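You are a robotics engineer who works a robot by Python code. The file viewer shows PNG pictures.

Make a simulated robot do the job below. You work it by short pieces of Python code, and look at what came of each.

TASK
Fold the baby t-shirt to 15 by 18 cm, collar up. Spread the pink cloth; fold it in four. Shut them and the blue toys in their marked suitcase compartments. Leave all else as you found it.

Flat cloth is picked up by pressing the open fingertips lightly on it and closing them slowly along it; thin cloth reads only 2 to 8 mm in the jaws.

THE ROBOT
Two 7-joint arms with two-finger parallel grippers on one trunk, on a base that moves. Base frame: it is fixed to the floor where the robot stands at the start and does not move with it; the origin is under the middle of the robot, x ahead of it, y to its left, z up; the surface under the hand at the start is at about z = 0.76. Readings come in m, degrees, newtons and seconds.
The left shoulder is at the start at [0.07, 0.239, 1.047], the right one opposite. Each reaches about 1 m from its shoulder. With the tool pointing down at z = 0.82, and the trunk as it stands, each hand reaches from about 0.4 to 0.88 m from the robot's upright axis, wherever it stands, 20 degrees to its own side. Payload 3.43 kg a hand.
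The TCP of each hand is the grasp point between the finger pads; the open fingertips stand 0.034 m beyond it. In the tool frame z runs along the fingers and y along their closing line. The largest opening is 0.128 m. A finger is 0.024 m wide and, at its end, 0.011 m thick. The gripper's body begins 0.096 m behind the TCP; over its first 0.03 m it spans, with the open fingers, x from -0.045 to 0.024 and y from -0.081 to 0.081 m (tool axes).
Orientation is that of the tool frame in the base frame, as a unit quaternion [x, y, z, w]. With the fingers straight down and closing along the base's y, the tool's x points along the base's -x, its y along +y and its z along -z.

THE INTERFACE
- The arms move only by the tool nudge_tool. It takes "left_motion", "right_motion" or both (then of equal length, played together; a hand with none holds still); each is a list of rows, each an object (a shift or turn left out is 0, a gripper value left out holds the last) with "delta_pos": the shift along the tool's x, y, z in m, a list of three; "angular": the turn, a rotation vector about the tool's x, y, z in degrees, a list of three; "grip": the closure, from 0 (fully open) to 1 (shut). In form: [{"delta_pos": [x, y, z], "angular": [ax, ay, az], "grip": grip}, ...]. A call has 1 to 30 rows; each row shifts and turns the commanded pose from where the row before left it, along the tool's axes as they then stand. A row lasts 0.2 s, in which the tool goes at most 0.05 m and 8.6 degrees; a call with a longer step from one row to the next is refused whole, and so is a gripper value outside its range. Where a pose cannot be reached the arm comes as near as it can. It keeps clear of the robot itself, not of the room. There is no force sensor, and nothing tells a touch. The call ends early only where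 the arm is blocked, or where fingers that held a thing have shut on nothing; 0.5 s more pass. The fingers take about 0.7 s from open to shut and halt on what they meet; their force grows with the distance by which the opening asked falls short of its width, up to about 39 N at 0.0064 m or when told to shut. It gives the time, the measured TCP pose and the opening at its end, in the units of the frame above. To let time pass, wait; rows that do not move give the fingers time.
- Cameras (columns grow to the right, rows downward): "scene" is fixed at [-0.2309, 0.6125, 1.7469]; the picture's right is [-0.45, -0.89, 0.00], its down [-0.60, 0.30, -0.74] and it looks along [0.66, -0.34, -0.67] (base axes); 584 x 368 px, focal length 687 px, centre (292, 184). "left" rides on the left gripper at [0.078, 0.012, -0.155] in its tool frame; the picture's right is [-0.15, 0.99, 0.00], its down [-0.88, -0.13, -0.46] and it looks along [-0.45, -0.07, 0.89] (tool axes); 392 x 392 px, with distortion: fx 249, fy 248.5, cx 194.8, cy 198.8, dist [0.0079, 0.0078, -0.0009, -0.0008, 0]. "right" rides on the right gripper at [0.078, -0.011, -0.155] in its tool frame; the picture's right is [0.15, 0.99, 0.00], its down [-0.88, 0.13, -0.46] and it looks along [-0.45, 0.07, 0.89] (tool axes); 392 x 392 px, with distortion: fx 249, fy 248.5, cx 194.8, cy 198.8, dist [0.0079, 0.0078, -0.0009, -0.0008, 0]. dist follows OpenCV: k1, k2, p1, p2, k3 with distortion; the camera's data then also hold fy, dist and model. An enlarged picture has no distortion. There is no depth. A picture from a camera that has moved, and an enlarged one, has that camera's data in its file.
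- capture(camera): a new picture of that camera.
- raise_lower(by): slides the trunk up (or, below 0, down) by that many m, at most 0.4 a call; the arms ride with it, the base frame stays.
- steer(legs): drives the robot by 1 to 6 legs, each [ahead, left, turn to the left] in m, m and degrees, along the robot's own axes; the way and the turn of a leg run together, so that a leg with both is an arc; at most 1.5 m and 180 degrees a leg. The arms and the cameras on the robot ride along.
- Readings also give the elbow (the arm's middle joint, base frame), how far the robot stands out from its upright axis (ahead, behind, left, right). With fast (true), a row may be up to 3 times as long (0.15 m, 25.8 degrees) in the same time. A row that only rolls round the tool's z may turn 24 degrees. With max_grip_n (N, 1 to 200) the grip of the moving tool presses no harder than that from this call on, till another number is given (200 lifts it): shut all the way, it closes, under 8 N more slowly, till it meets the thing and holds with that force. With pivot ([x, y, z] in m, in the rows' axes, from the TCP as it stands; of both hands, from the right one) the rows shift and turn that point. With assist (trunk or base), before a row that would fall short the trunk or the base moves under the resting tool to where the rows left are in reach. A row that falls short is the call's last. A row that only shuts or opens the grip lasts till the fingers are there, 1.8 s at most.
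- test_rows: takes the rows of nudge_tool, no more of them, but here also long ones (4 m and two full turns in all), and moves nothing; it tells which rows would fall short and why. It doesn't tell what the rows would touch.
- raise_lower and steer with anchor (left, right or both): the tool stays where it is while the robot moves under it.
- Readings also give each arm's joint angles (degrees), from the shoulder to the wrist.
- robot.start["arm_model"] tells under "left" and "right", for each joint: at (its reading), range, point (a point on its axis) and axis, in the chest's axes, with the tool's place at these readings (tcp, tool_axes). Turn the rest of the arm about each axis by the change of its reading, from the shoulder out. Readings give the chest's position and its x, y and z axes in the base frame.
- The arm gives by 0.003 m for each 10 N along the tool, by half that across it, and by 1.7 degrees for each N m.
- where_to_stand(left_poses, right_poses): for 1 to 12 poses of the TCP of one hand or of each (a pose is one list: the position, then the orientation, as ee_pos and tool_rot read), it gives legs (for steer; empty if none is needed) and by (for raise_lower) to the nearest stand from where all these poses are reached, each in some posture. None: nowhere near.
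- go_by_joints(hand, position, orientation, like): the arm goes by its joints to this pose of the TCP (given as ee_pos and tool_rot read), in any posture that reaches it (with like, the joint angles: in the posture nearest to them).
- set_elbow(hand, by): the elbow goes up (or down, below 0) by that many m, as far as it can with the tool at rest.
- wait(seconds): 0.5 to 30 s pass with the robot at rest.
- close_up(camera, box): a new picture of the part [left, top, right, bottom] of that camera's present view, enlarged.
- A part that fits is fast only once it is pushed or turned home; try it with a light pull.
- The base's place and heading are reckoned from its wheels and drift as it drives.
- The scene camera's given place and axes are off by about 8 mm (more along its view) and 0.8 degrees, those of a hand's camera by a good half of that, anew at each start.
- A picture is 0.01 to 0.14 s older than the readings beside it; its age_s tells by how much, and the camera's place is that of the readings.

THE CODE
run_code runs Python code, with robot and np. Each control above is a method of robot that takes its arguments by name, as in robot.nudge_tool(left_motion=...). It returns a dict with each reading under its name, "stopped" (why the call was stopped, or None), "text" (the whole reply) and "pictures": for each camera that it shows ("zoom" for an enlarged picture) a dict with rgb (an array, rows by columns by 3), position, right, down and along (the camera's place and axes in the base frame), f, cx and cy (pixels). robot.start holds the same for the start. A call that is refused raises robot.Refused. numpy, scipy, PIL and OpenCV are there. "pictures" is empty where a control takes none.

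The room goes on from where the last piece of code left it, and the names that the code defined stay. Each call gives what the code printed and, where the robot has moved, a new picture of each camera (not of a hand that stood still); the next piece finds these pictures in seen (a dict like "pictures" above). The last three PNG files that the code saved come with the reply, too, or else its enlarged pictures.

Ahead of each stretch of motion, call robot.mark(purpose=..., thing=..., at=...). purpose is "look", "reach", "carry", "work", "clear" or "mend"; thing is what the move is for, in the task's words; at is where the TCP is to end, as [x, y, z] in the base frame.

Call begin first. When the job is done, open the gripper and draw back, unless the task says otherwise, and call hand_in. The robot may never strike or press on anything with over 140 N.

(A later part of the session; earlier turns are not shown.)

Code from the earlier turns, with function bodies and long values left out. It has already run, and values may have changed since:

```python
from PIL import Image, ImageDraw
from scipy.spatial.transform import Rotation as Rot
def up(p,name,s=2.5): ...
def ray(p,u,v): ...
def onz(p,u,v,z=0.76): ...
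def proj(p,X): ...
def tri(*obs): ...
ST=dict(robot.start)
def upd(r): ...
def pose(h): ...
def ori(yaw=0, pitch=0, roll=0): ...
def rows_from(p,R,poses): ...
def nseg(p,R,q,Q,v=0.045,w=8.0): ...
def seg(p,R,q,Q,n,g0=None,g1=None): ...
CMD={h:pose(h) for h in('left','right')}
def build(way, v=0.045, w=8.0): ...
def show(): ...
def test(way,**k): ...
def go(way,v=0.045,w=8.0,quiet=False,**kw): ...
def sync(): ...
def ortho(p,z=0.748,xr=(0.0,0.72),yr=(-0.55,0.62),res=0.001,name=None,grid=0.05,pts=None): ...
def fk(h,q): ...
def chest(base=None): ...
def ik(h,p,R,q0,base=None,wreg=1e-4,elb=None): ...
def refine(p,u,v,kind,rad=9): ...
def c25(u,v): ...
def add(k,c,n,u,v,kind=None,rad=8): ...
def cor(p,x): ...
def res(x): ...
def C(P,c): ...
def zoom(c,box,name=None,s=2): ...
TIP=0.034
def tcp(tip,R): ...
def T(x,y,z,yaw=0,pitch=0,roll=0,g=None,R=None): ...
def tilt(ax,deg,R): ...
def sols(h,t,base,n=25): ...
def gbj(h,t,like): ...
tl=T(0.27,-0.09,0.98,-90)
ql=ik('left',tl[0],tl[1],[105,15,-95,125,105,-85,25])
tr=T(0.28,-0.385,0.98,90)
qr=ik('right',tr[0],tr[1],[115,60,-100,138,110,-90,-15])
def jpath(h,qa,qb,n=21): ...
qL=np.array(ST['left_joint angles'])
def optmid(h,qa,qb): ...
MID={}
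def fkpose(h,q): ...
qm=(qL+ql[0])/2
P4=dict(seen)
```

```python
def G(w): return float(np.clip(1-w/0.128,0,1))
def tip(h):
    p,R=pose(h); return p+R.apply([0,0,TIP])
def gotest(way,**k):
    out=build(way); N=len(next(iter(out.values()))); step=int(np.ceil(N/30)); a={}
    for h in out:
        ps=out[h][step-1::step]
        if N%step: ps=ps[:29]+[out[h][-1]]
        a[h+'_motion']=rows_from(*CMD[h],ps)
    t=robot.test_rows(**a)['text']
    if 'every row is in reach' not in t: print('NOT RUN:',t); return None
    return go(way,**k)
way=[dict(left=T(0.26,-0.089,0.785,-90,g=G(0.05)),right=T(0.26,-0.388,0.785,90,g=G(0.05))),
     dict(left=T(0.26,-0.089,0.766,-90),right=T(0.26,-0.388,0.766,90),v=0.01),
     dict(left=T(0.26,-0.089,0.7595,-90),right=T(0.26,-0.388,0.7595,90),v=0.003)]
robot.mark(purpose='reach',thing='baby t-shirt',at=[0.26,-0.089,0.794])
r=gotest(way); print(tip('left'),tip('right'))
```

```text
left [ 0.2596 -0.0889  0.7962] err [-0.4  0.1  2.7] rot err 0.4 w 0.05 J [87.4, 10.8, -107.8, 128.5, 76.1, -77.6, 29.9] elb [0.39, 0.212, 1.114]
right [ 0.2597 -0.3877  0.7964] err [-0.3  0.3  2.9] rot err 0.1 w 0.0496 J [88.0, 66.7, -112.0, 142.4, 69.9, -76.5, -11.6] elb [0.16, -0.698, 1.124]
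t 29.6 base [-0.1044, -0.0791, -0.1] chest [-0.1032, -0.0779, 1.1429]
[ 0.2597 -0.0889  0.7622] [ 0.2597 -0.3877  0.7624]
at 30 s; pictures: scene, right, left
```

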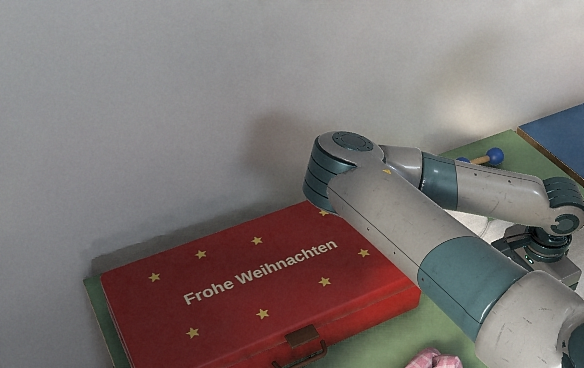

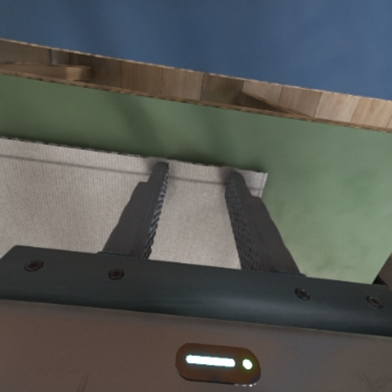

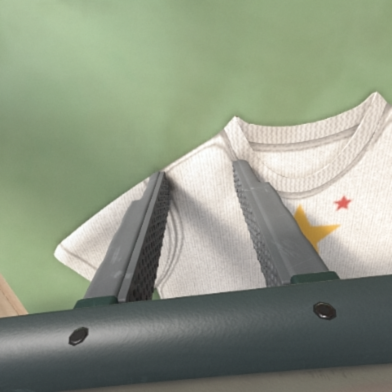

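```python
robot.mark(purpose='work',thing='baby t-shirt',at=[0.26,-0.089,0.794])
r=go([dict(left=T(0.26,-0.089,0.7603,-90,g=G(0.045)),right=T(0.26,-0.388,0.7603,90,g=G(0.045))),
      dict(left=(None,None,1),right=(None,None,1),n=9),dict(n=2)])
print(tip('left'),tip('right'))
a=zoom('left',[130,120,280,270]); b=zoom('right',[130,110,280,260])
Image.fromarray(np.hstack([a['rgb'],b['rgb']])).resize((1400,700)).save('a.png')
```

```text
left [ 0.2599 -0.0893  0.7965] err [-0.1 -0.3  2.2] rot err 0.3 w 0.0044 J [87.5, 10.8, -107.7, 128.5, 76.1, -77.6, 29.7] elb [0.39, 0.212, 1.114]
right [ 0.2595 -0.3876  0.7966] err [-0.5  0.4  2.3] rot err 0.3 w 0.0048 J [87.9, 66.9, -111.9, 142.7, 69.7, -76.5, -11.5] elb [0.159, -0.698, 1.124]
t 38.5 base [-0.1044, -0.0791, -0.1] chest [-0.1027, -0.0782, 1.1426]
[ 0.2601 -0.0893  0.7625] [ 0.2596 -0.3876  0.7626]
at 39 s; pictures: scene, right, left, a.png
```

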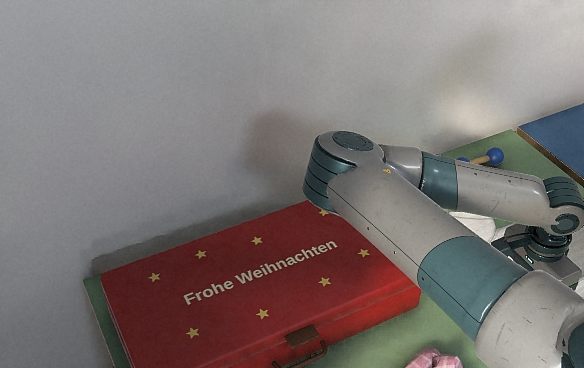

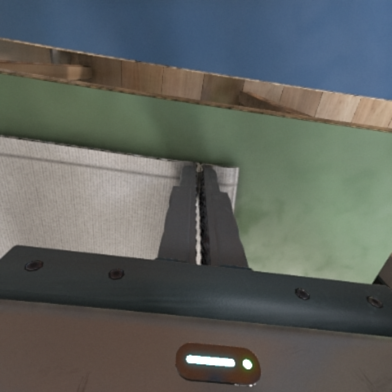

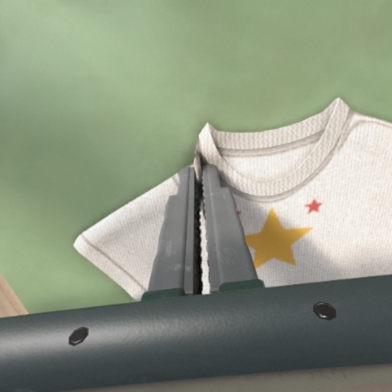

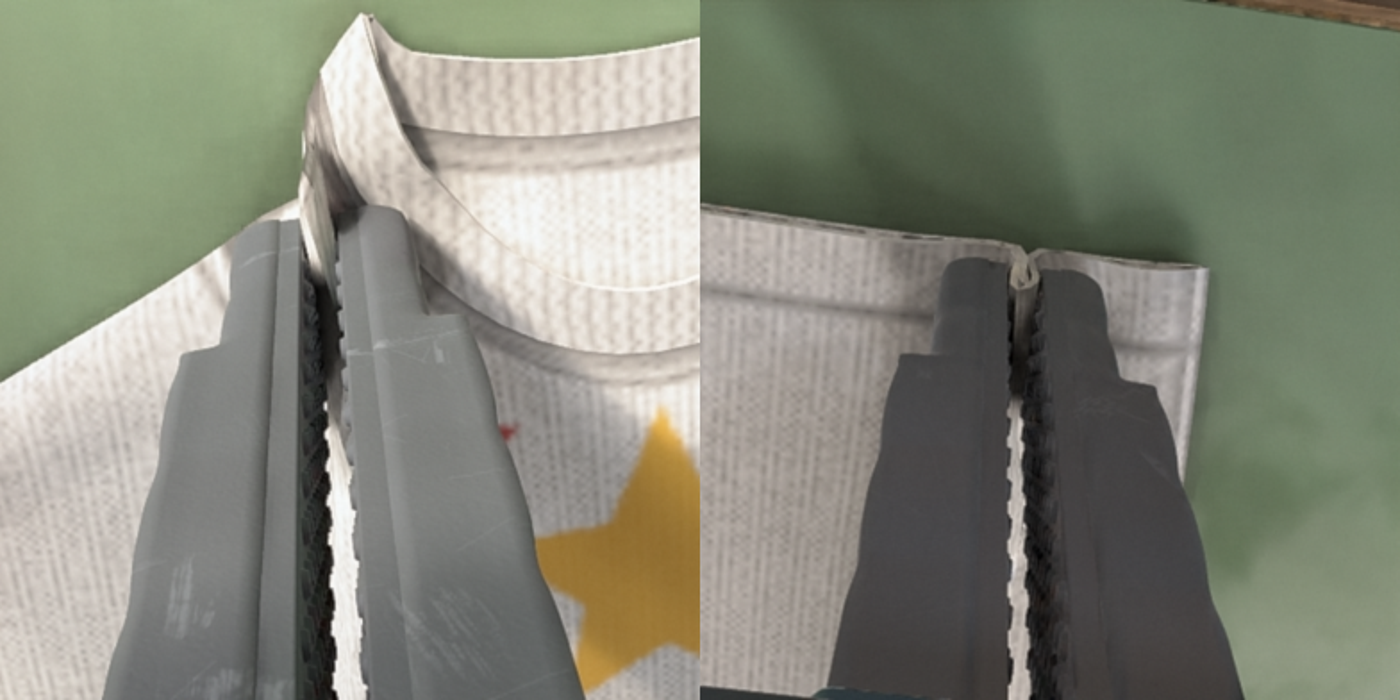

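```python
def both(x,z,tl_=0,yl=-0.089,yr=-0.388,g=None,**k):
    return dict(left=T(x,yl,z,R=tilt('y',tl_,ori(-90)),g=g),right=T(x,yr,z,R=tilt('y',tl_,ori(90)),g=g),**k)
robot.mark(purpose='work',thing='baby t-shirt',at=[0.22,-0.089,1.093])
r=gotest([both(0.265,0.785,2,v=0.012),both(0.27,0.90,8,v=0.025),both(0.25,1.0,13,v=0.025),both(0.21,1.06,15,v=0.02)])
```

```text
left [ 0.219  -0.0894  1.0926] err [ 0.2002 -0.4    -0.2415] rot err 0.2 w 0.0041 J [110.7, 14.5, -80.1, 121.4, 128.9, -87.2, 19.0] elb [0.358, 0.239, 1.297]
right [ 0.2191 -0.388   1.093 ] err [0.3002 0.     0.1585] rot err 0.3 w 0.0044 J [122.7, 64.9, -93.1, 134.3, 132.9, -103.3, -15.6] elb [0.142, -0.69, 1.255]
t 42.5 base [-0.1044, -0.0791, -0.1] chest [-0.1023, -0.0782, 1.1421]
at 43 s; pictures: scene, right, left
```

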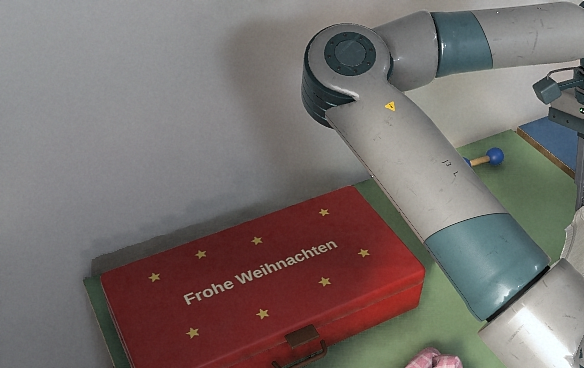

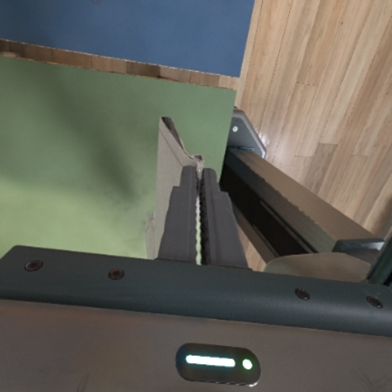

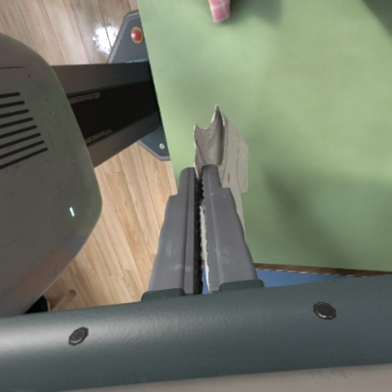

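```python
a=zoom('left',[150,80,300,230]); b=zoom('right',[110,100,280,270]); c=zoom('scene',[484,170,584,368])
Image.fromarray(np.hstack([a['rgb'],b['rgb']])).resize((1400,700)).save('a.png'); up(c,'b.png',1.5)
print(proj(C(seen,'left'),[[0.21,-0.137,0.79],[0.21,-0.137,0.76],[0.21,-0.046,0.96]]))
```

```text
[[240.1133 140.8654]
 [241.8099 136.2939]
 [216.3448 100.366 ]]
at 45 s; pictures: a.png, b.png
```

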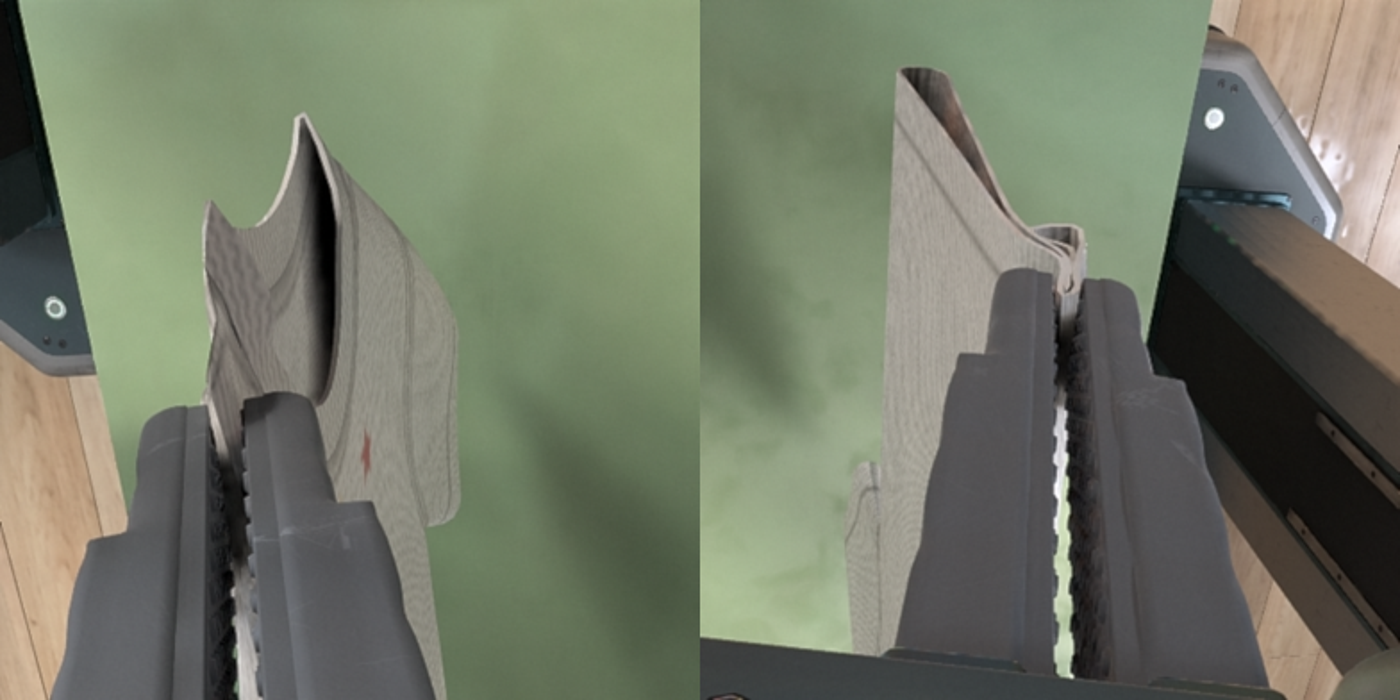

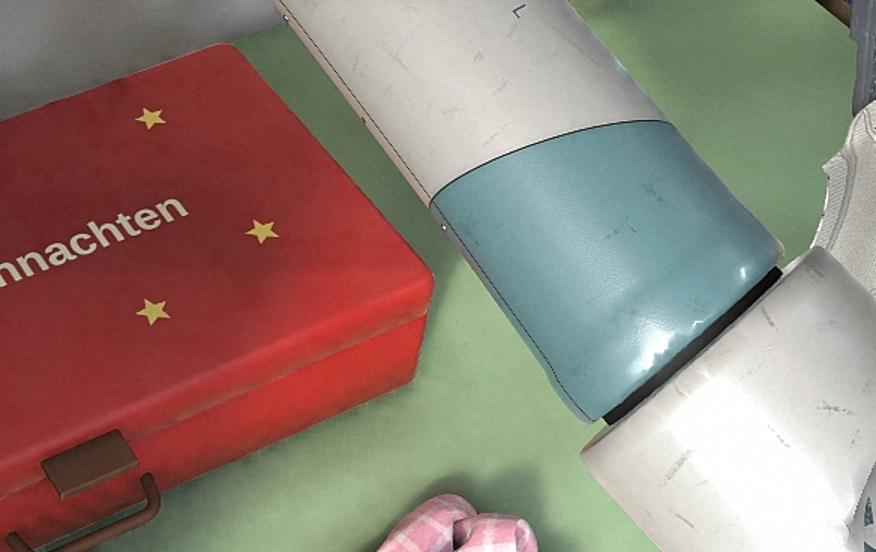

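```python
robot.mark(purpose='work',thing='baby t-shirt',at=[0.53,-0.089,0.802])
r=gotest([both(0.222,1.034,15,v=0.015),both(0.255,1.014,15,v=0.015),both(0.40,0.88,17,v=0.022)])
a=zoom('left',[0,60,280,340]); b=zoom('right',[110,60,392,340])
Image.fromarray(np.hstack([a['rgb'],b['rgb']])).resize((1400,700)).save('a.png')
```

```text
left [ 0.4102 -0.089   0.9118] err [ 0.2594  0.     -0.7144] rot err 0.3 w 0.0041 J [92.2, 14.5, -93.5, 95.0, 108.4, -89.9, -10.0] elb [0.387, 0.238, 1.158]
right [ 0.4095 -0.3881  0.9126] err [-0.4406 -0.1     0.0856] rot err 0.3 w 0.0044 J [99.4, 52.4, -103.4, 106.7, 107.2, -92.6, -37.1] elb [0.248, -0.636, 1.182]
t 48.3 base [-0.1044, -0.0791, -0.1] chest [-0.1014, -0.0781, 1.1426]
at 49 s; pictures: scene, right, left, a.png
```

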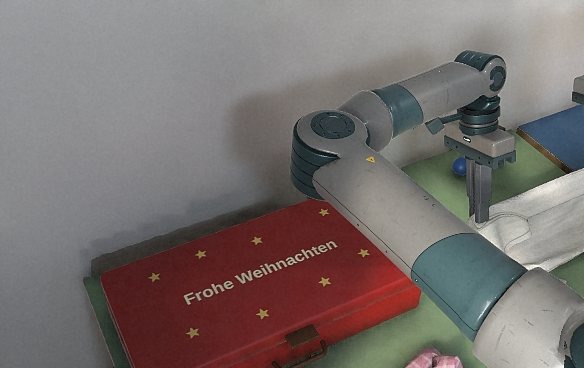

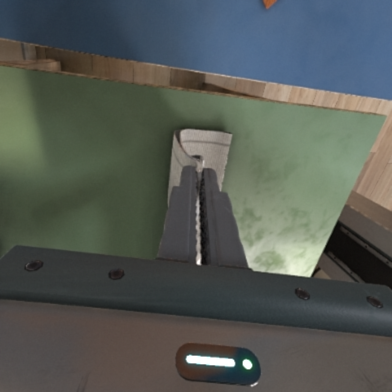

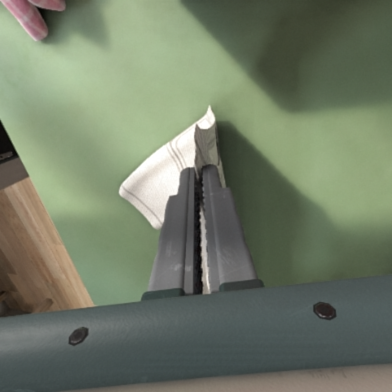

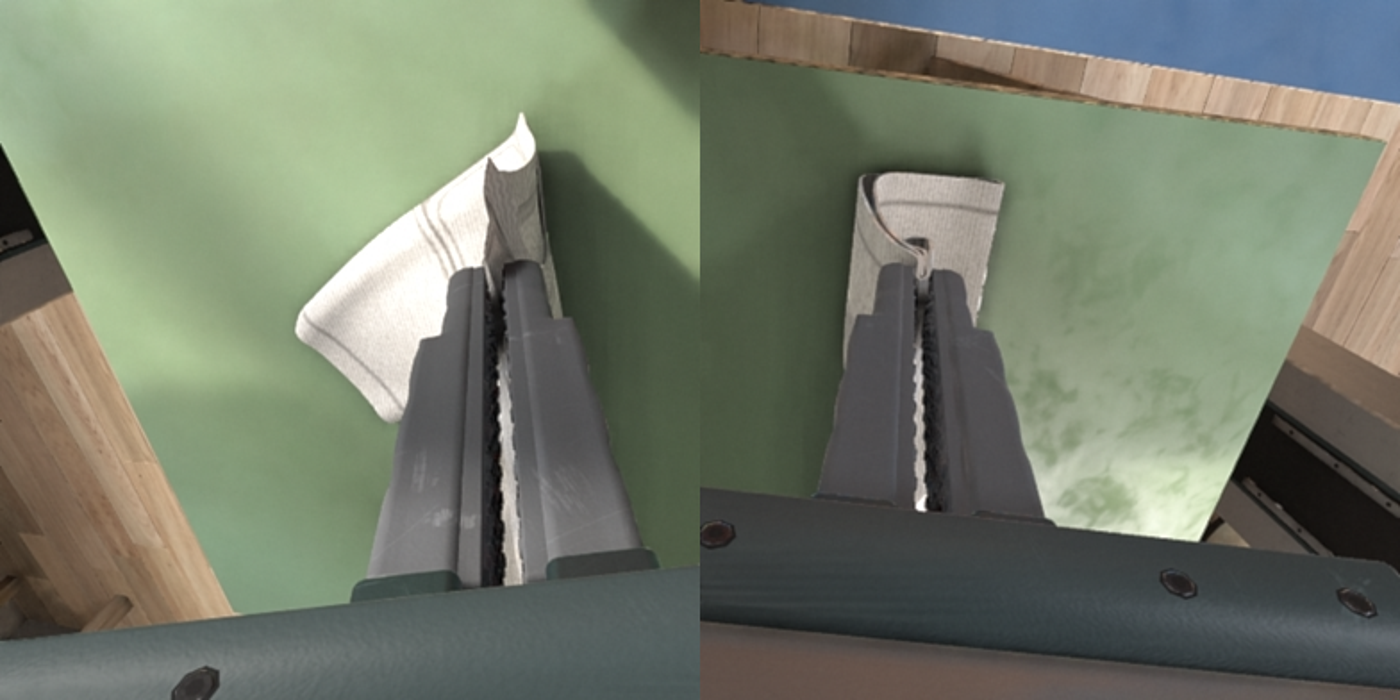

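```python
r=gotest([both(0.425,0.862,18,v=0.018),both(0.495,0.79,20,v=0.02),both(0.518,0.770,20,v=0.012)])
a=zoom('left',[40,60,280,300]); b=zoom('right',[130,60,370,300])
Image.fromarray(np.hstack([a['rgb'],b['rgb']])).resize((1400,700)).save('a.png')
c=zoom('scene',[420,150,584,330],'b.png',2)
```

```text
left [ 0.5298 -0.0886  0.8018] err [ 0.1713  0.4    -0.1495] rot err 0.2 w 0.0041 J [83.3, 5.0, -97.1, 59.8, 104.3, -91.3, -36.0] elb [0.39, 0.168, 1.087]
right [ 0.5297 -0.3879  0.8022] err [0.0713 0.1    0.2505] rot err 0.2 w 0.0044 J [88.1, 37.2, -105.4, 73.3, 104.8, -89.9, -55.7] elb [0.323, -0.55, 1.121]
t 51.2 base [-0.1044, -0.0791, -0.1] chest [-0.1001, -0.078, 1.1412]
at 51 s; pictures: scene, right, left, a.png, b.png
```

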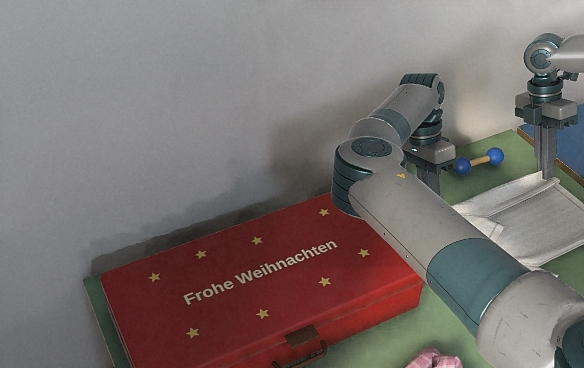

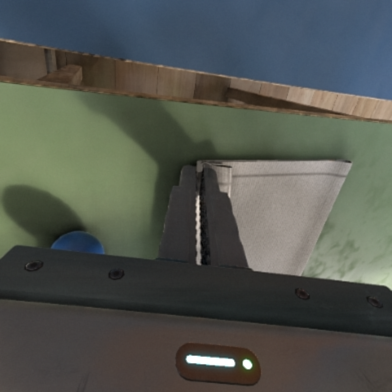

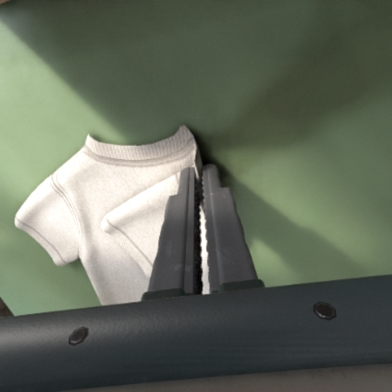

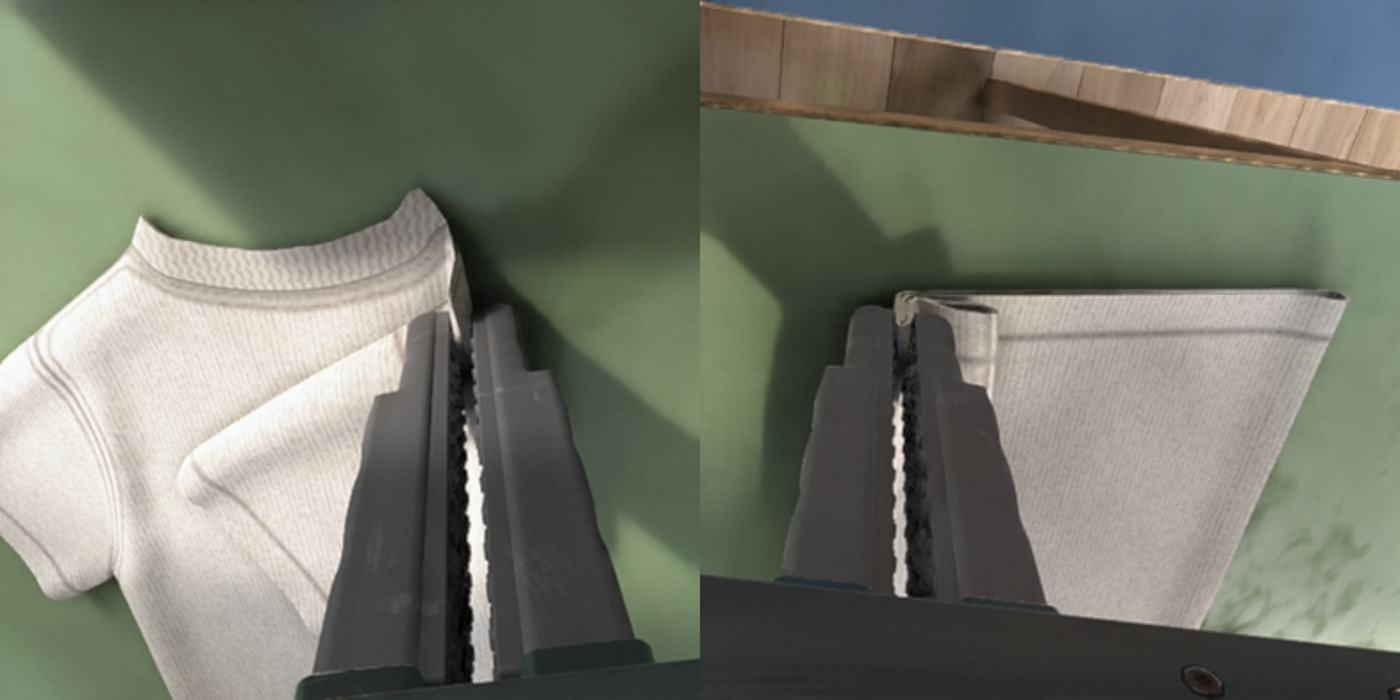

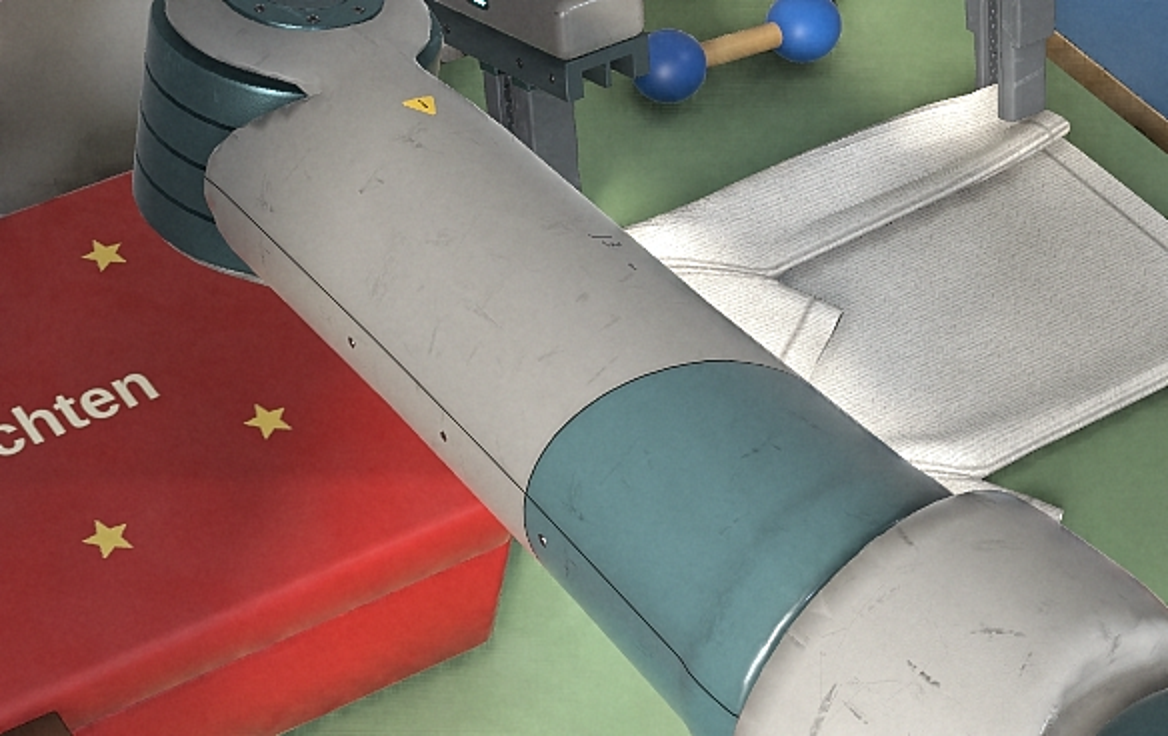

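```python
robot.mark(purpose='clear',thing='baby t-shirt',at=[0.55,-0.089,0.86])
r=gotest([both(0.532,0.773,20,g=G(0.034),n=4),both(0.536,0.785,19,n=2),both(0.54,0.83,15,v=0.025)],quiet=True)
robot.mark(purpose='reach',thing='baby t-shirt',at=[0.30,-0.15,0.794])
r=gotest([both(0.47,0.90,7,yl=-0.11,g=G(0.05)),both(0.36,0.93,0,yl=-0.13,yr=-0.39)])
P5=dict(seen)
```

```text
left [ 0.3611 -0.1299  0.9636] err [ 1.1  0.1 -0.4] rot err 0.2 w 0.0503 J [101.3, 10.4, -93.1, 111.1, 99.9, -85.1, 10.1] elb [0.383, 0.208, 1.225]
right [ 0.3612 -0.3896  0.9635] err [ 1.2  0.4 -0.5] rot err 0.2 w 0.0496 J [106.5, 62.0, -99.9, 127.8, 98.7, -89.1, -24.8] elb [0.186, -0.679, 1.203]
t 55.4 base [-0.1043, -0.0791, -0.1] chest [-0.1011, -0.0782, 1.1428]
at 55 s; pictures: scene, right, left
```

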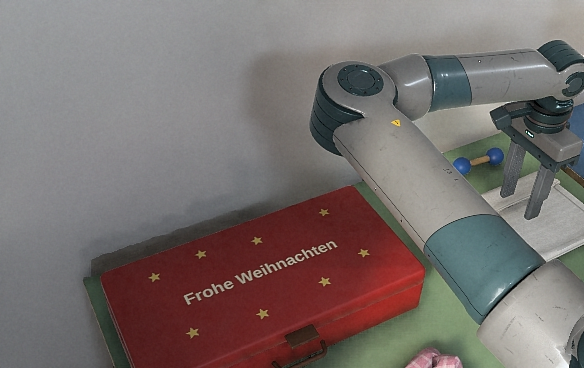

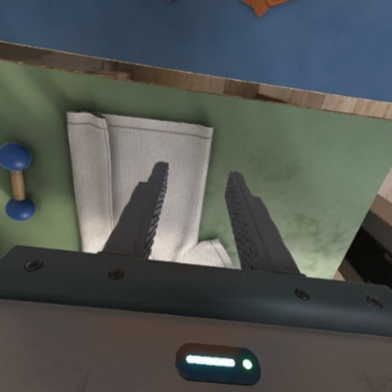

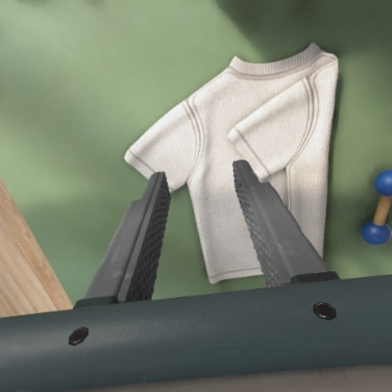

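```python
P5=dict(seen)
a=ortho(C(P5,'left'),z=0.765,name='a.png',xr=(0.18,0.62),yr=(-0.46,0.0),res=0.0005)
b=ortho(C(P5,'right'),z=0.765,name='b.png',xr=(0.18,0.62),yr=(-0.46,0.0),res=0.0005)
b=ortho(C(P5,'scene'),z=0.765,name='c.png',xr=(0.18,0.62),yr=(-0.46,0.0),res=0.0005)
```

```text
at 55 s; pictures: a.png, b.png, c.png
```

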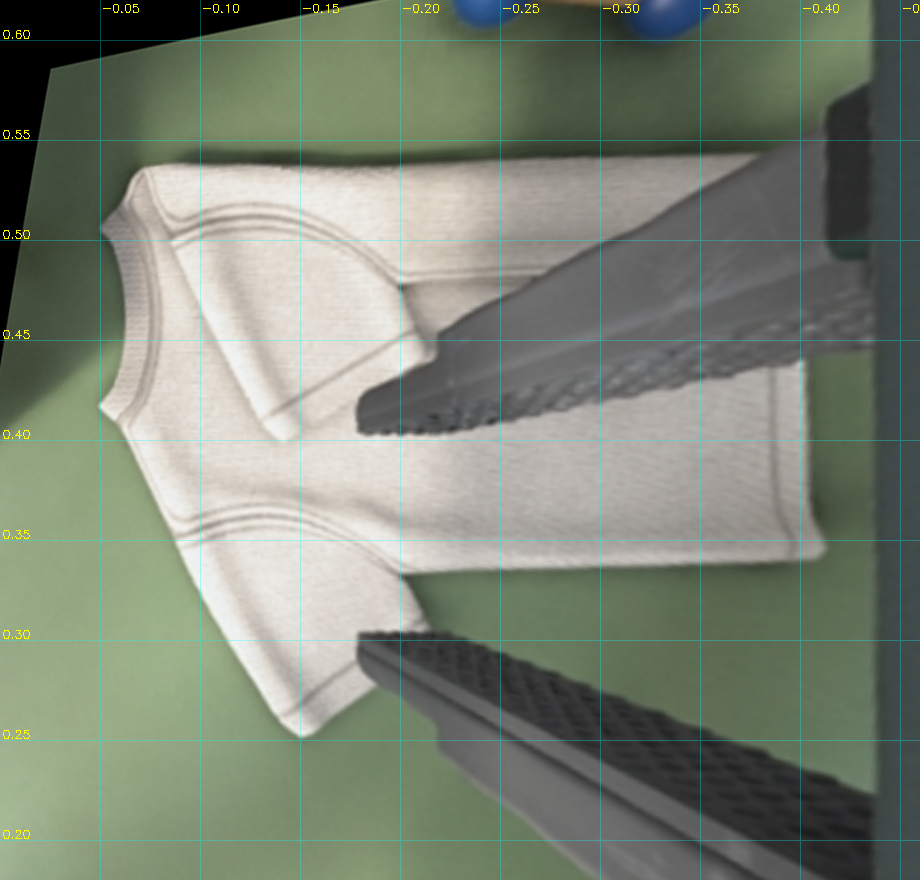

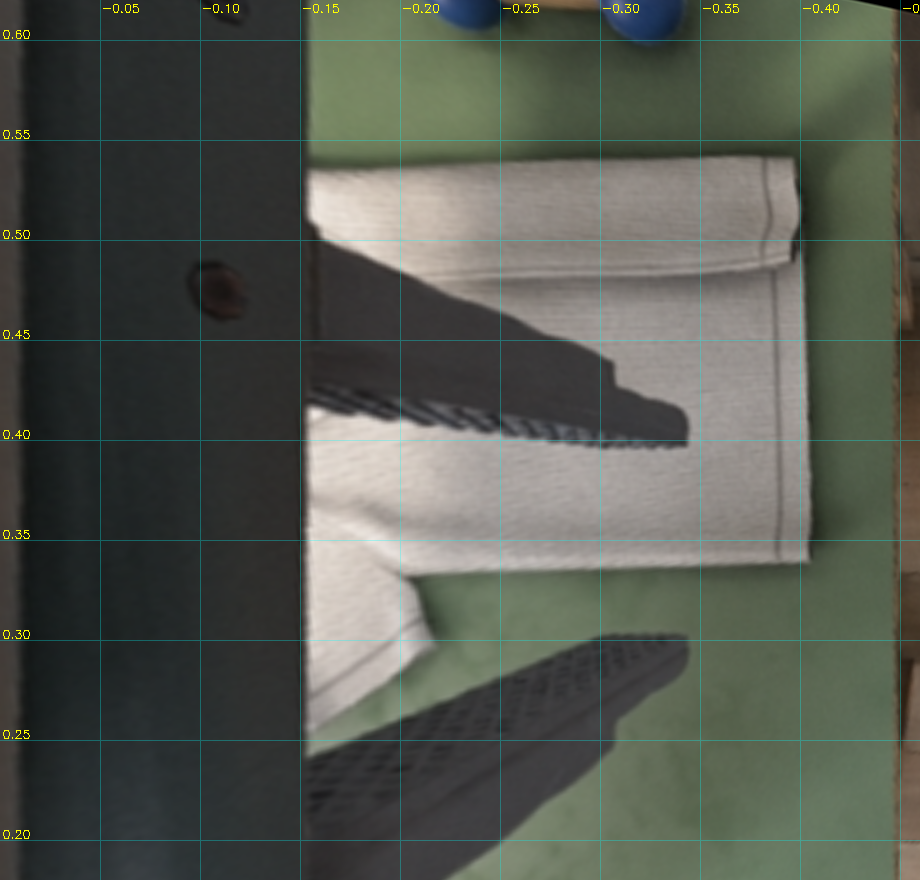

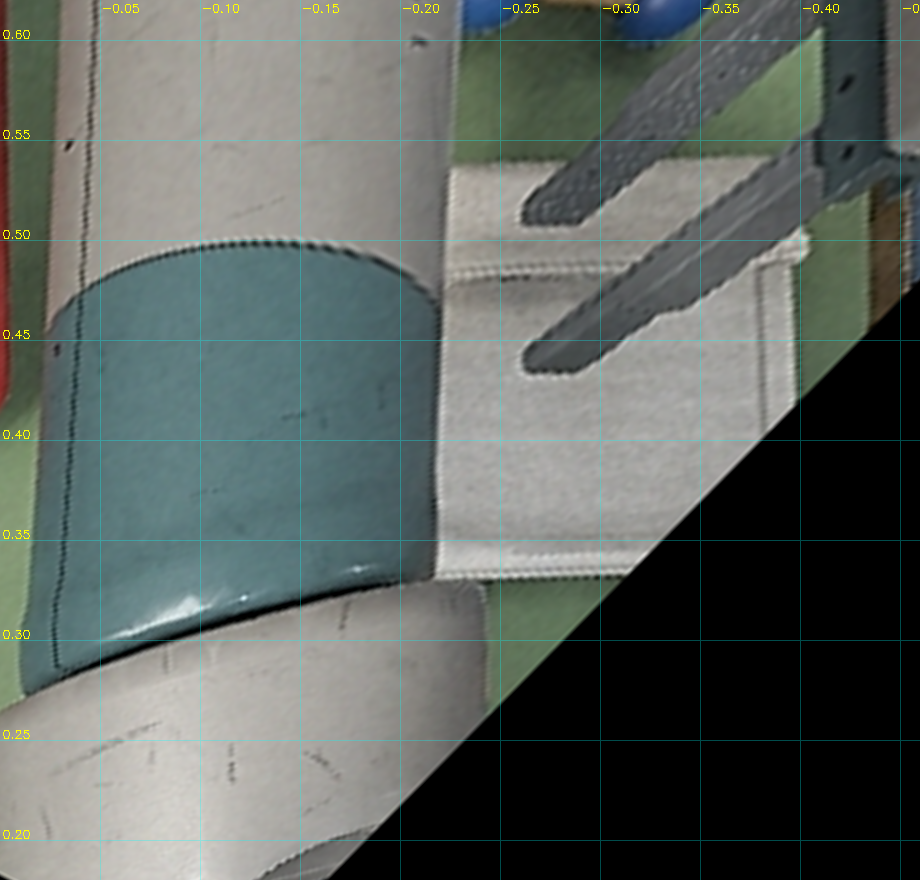

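```python
def LR(l,r,**k):
    # l,r: (x,y,z,tilt,g)
    return dict(left=T(*l[:3],R=tilt('y',l[3],ori(-90)),g=l[4]),right=T(*r[:3],R=tilt('y',r[3],ori(90)),g=r[4]),**k)
yl,yr=-0.157,-0.389
robot.mark(purpose='reach',thing='baby t-shirt',at=[0.283,yl,0.794])
r=gotest([LR((0.283,yl,0.80,0,G(0.034)),(0.359,yr,0.80,0,G(0.03))),
          LR((0.283,yl,0.768,0,None),(0.359,yr,0.768,0,None),v=0.016),
          LR((0.283,yl,0.7603,0,None),(0.359,yr,0.7603,0,None),v=0.004)])
print(tip('left'),tip('right'))
def zz(bl=[120,110,280,270],br=[120,110,280,270],name='a.png'):
    a=zoom('left',bl); b=zoom('right',br)
    Image.fromarray(np.hstack([a['rgb'],b['rgb']])).resize((1400,700),Image.BICUBIC).save(name); return a,b
_=zz()
```

```text
left [ 0.283  -0.1573  0.7965] err [ 0.  -0.3  2.2] rot err 0.2 w 0.0344 J [87.8, 2.7, -106.1, 116.9, 80.5, -76.7, 25.7] elb [0.393, 0.152, 1.117]
right [ 0.359  -0.3885  0.7963] err [0.  0.5 2. ] rot err 0.2 w 0.0296 J [90.3, 60.2, -110.0, 126.2, 77.9, -74.1, -22.2] elb [0.203, -0.673, 1.133]
t 57.7 base [-0.1044, -0.0791, -0.1] chest [-0.1026, -0.0783, 1.1425]
[ 0.2829 -0.1572  0.7625] [ 0.3591 -0.3885  0.7623]
at 58 s; pictures: scene, right, left, a.png
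```

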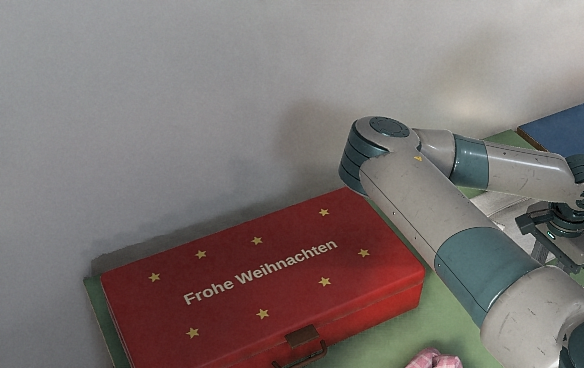

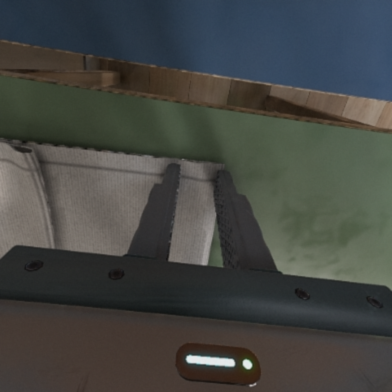

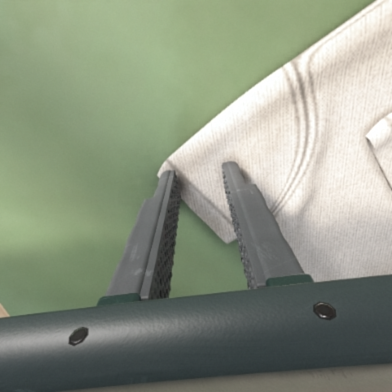

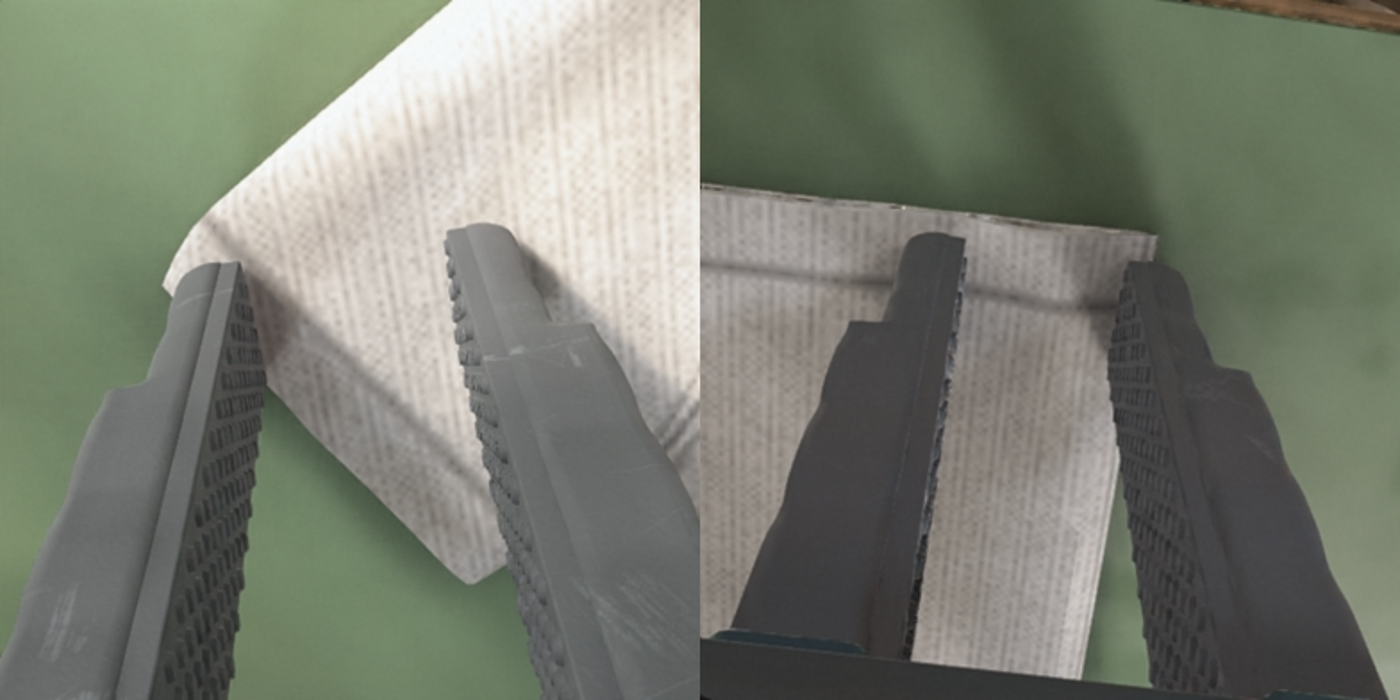

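```python
robot.mark(purpose='work',thing='baby t-shirt',at=[0.298,yl,0.794])
r=go([LR((0.2975,yl,0.7603,0,G(0.005)),(0.3715,yr,0.7603,0,G(0.005)),n=7),dict(left=(None,None,1),right=(None,None,1))])
_=zz()
```

```text
left [ 0.2969 -0.1577  0.7964] err [-0.6 -0.7  2.1] rot err 0.2 w 0.0022 J [87.8, 3.4, -105.9, 115.2, 80.9, -76.4, 23.2] elb [0.393, 0.157, 1.117]
right [ 0.3711 -0.3887  0.7963] err [-0.4  0.3  2. ] rot err 0.3 w 0.003 J [90.2, 59.5, -109.5, 124.1, 78.6, -73.8, -23.5] elb [0.208, -0.67, 1.133]
t 60.1 base [-0.1043, -0.0791, -0.1] chest [-0.1029, -0.0782, 1.1423]
at 60 s; pictures: scene, right, left, a.png
```

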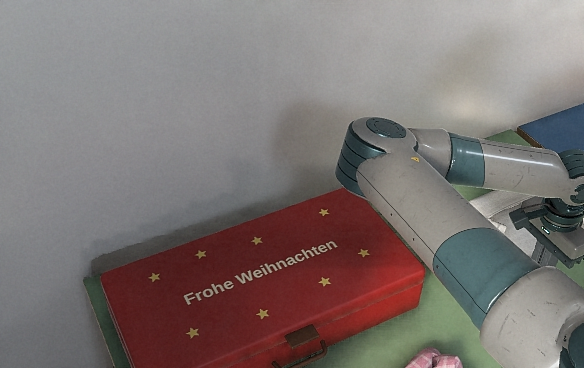

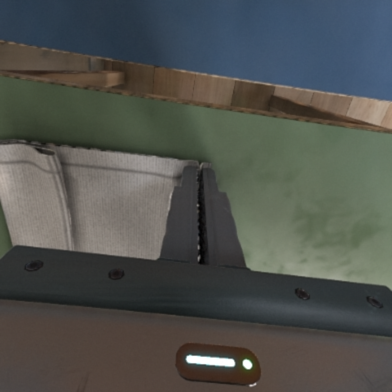

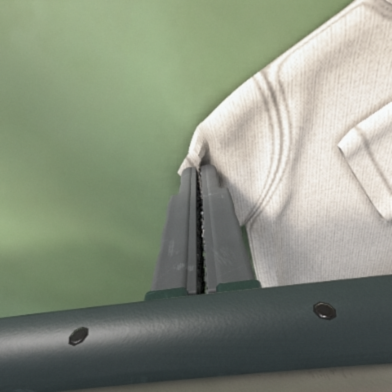

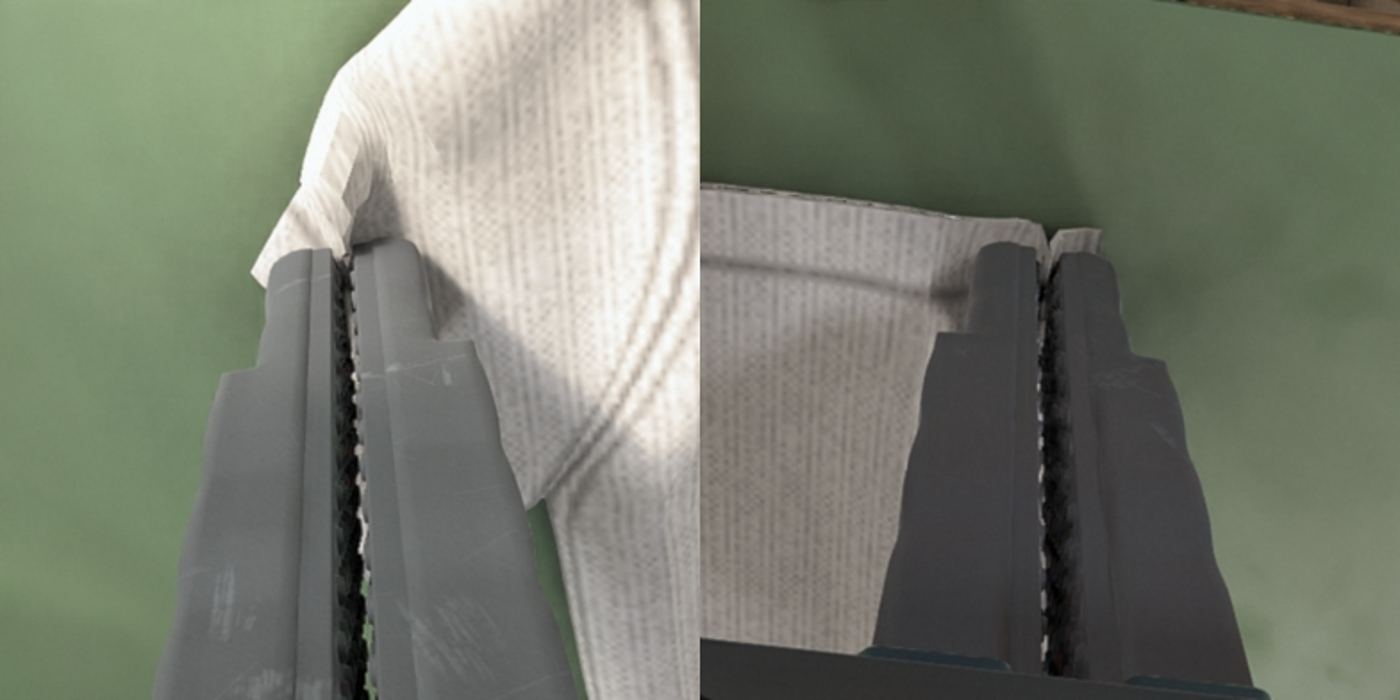

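```python
robot.mark(purpose='work',thing='baby t-shirt',at=[0.47,yl,0.81])
r=gotest([LR((0.303,yl,0.78,0,None),(0.373,yr,0.768,0,None),v=0.01),
          LR((0.335,yl,0.815,4,None),(0.378,yr,0.778,4,None),v=0.014),
          LR((0.385,yl,0.838,10,None),(0.390,yr,0.784,10,None),v=0.014)])
_=zz([80,80,320,320],[80,80,320,320])
```

```text
left [ 0.3914 -0.1571  0.8716] err [ 0.496  -0.1     0.1165] rot err 0.2 w 0.0022 J [91.1, 6.4, -97.6, 96.1, 100.2, -82.6, -1.6] elb [0.393, 0.178, 1.151]
right [ 0.3959 -0.3885  0.8175] err [-0.004   0.5     0.0165] rot err 0.2 w 0.003 J [91.7, 54.5, -107.6, 112.8, 93.0, -80.1, -33.1] elb [0.238, -0.647, 1.145]
t 63.7 base [-0.1044, -0.0791, -0.1] chest [-0.1013, -0.0785, 1.1464]
at 64 s; pictures: scene, right, left, a.png
```

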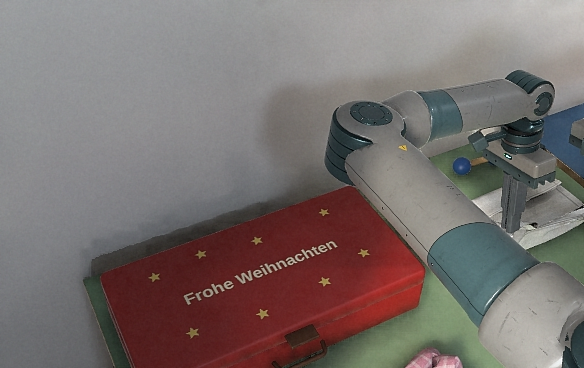

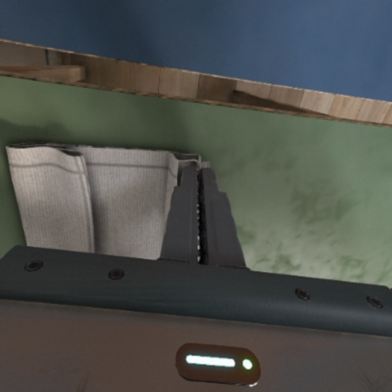

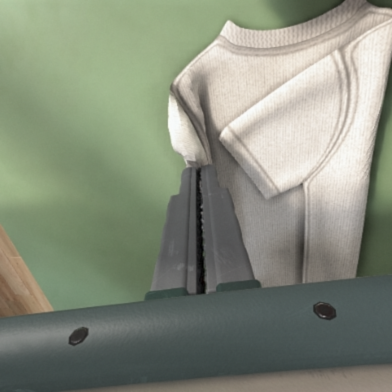

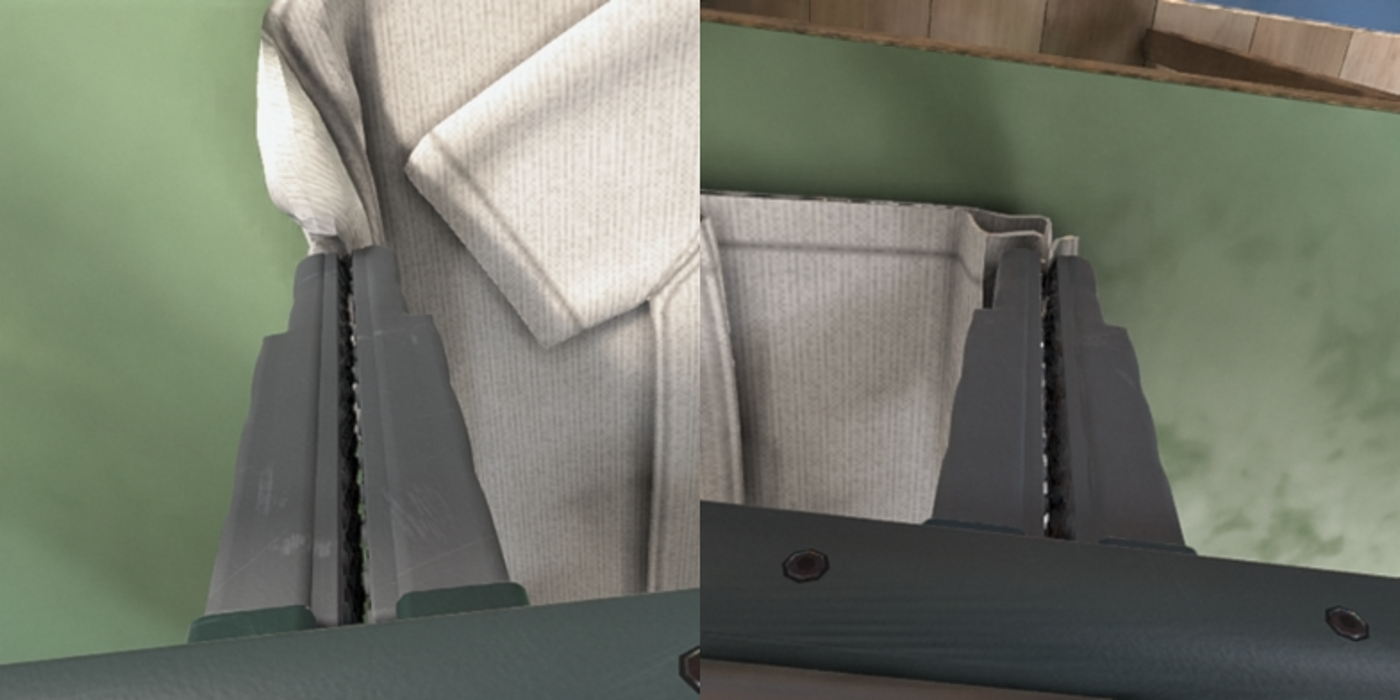

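```python
a,b=zz([140,60,260,180],[150,130,230,210]); c=zoom('scene',[470,170,584,260],'b.png',2)
```

```text
at 64 s; pictures: a.png, b.png
```

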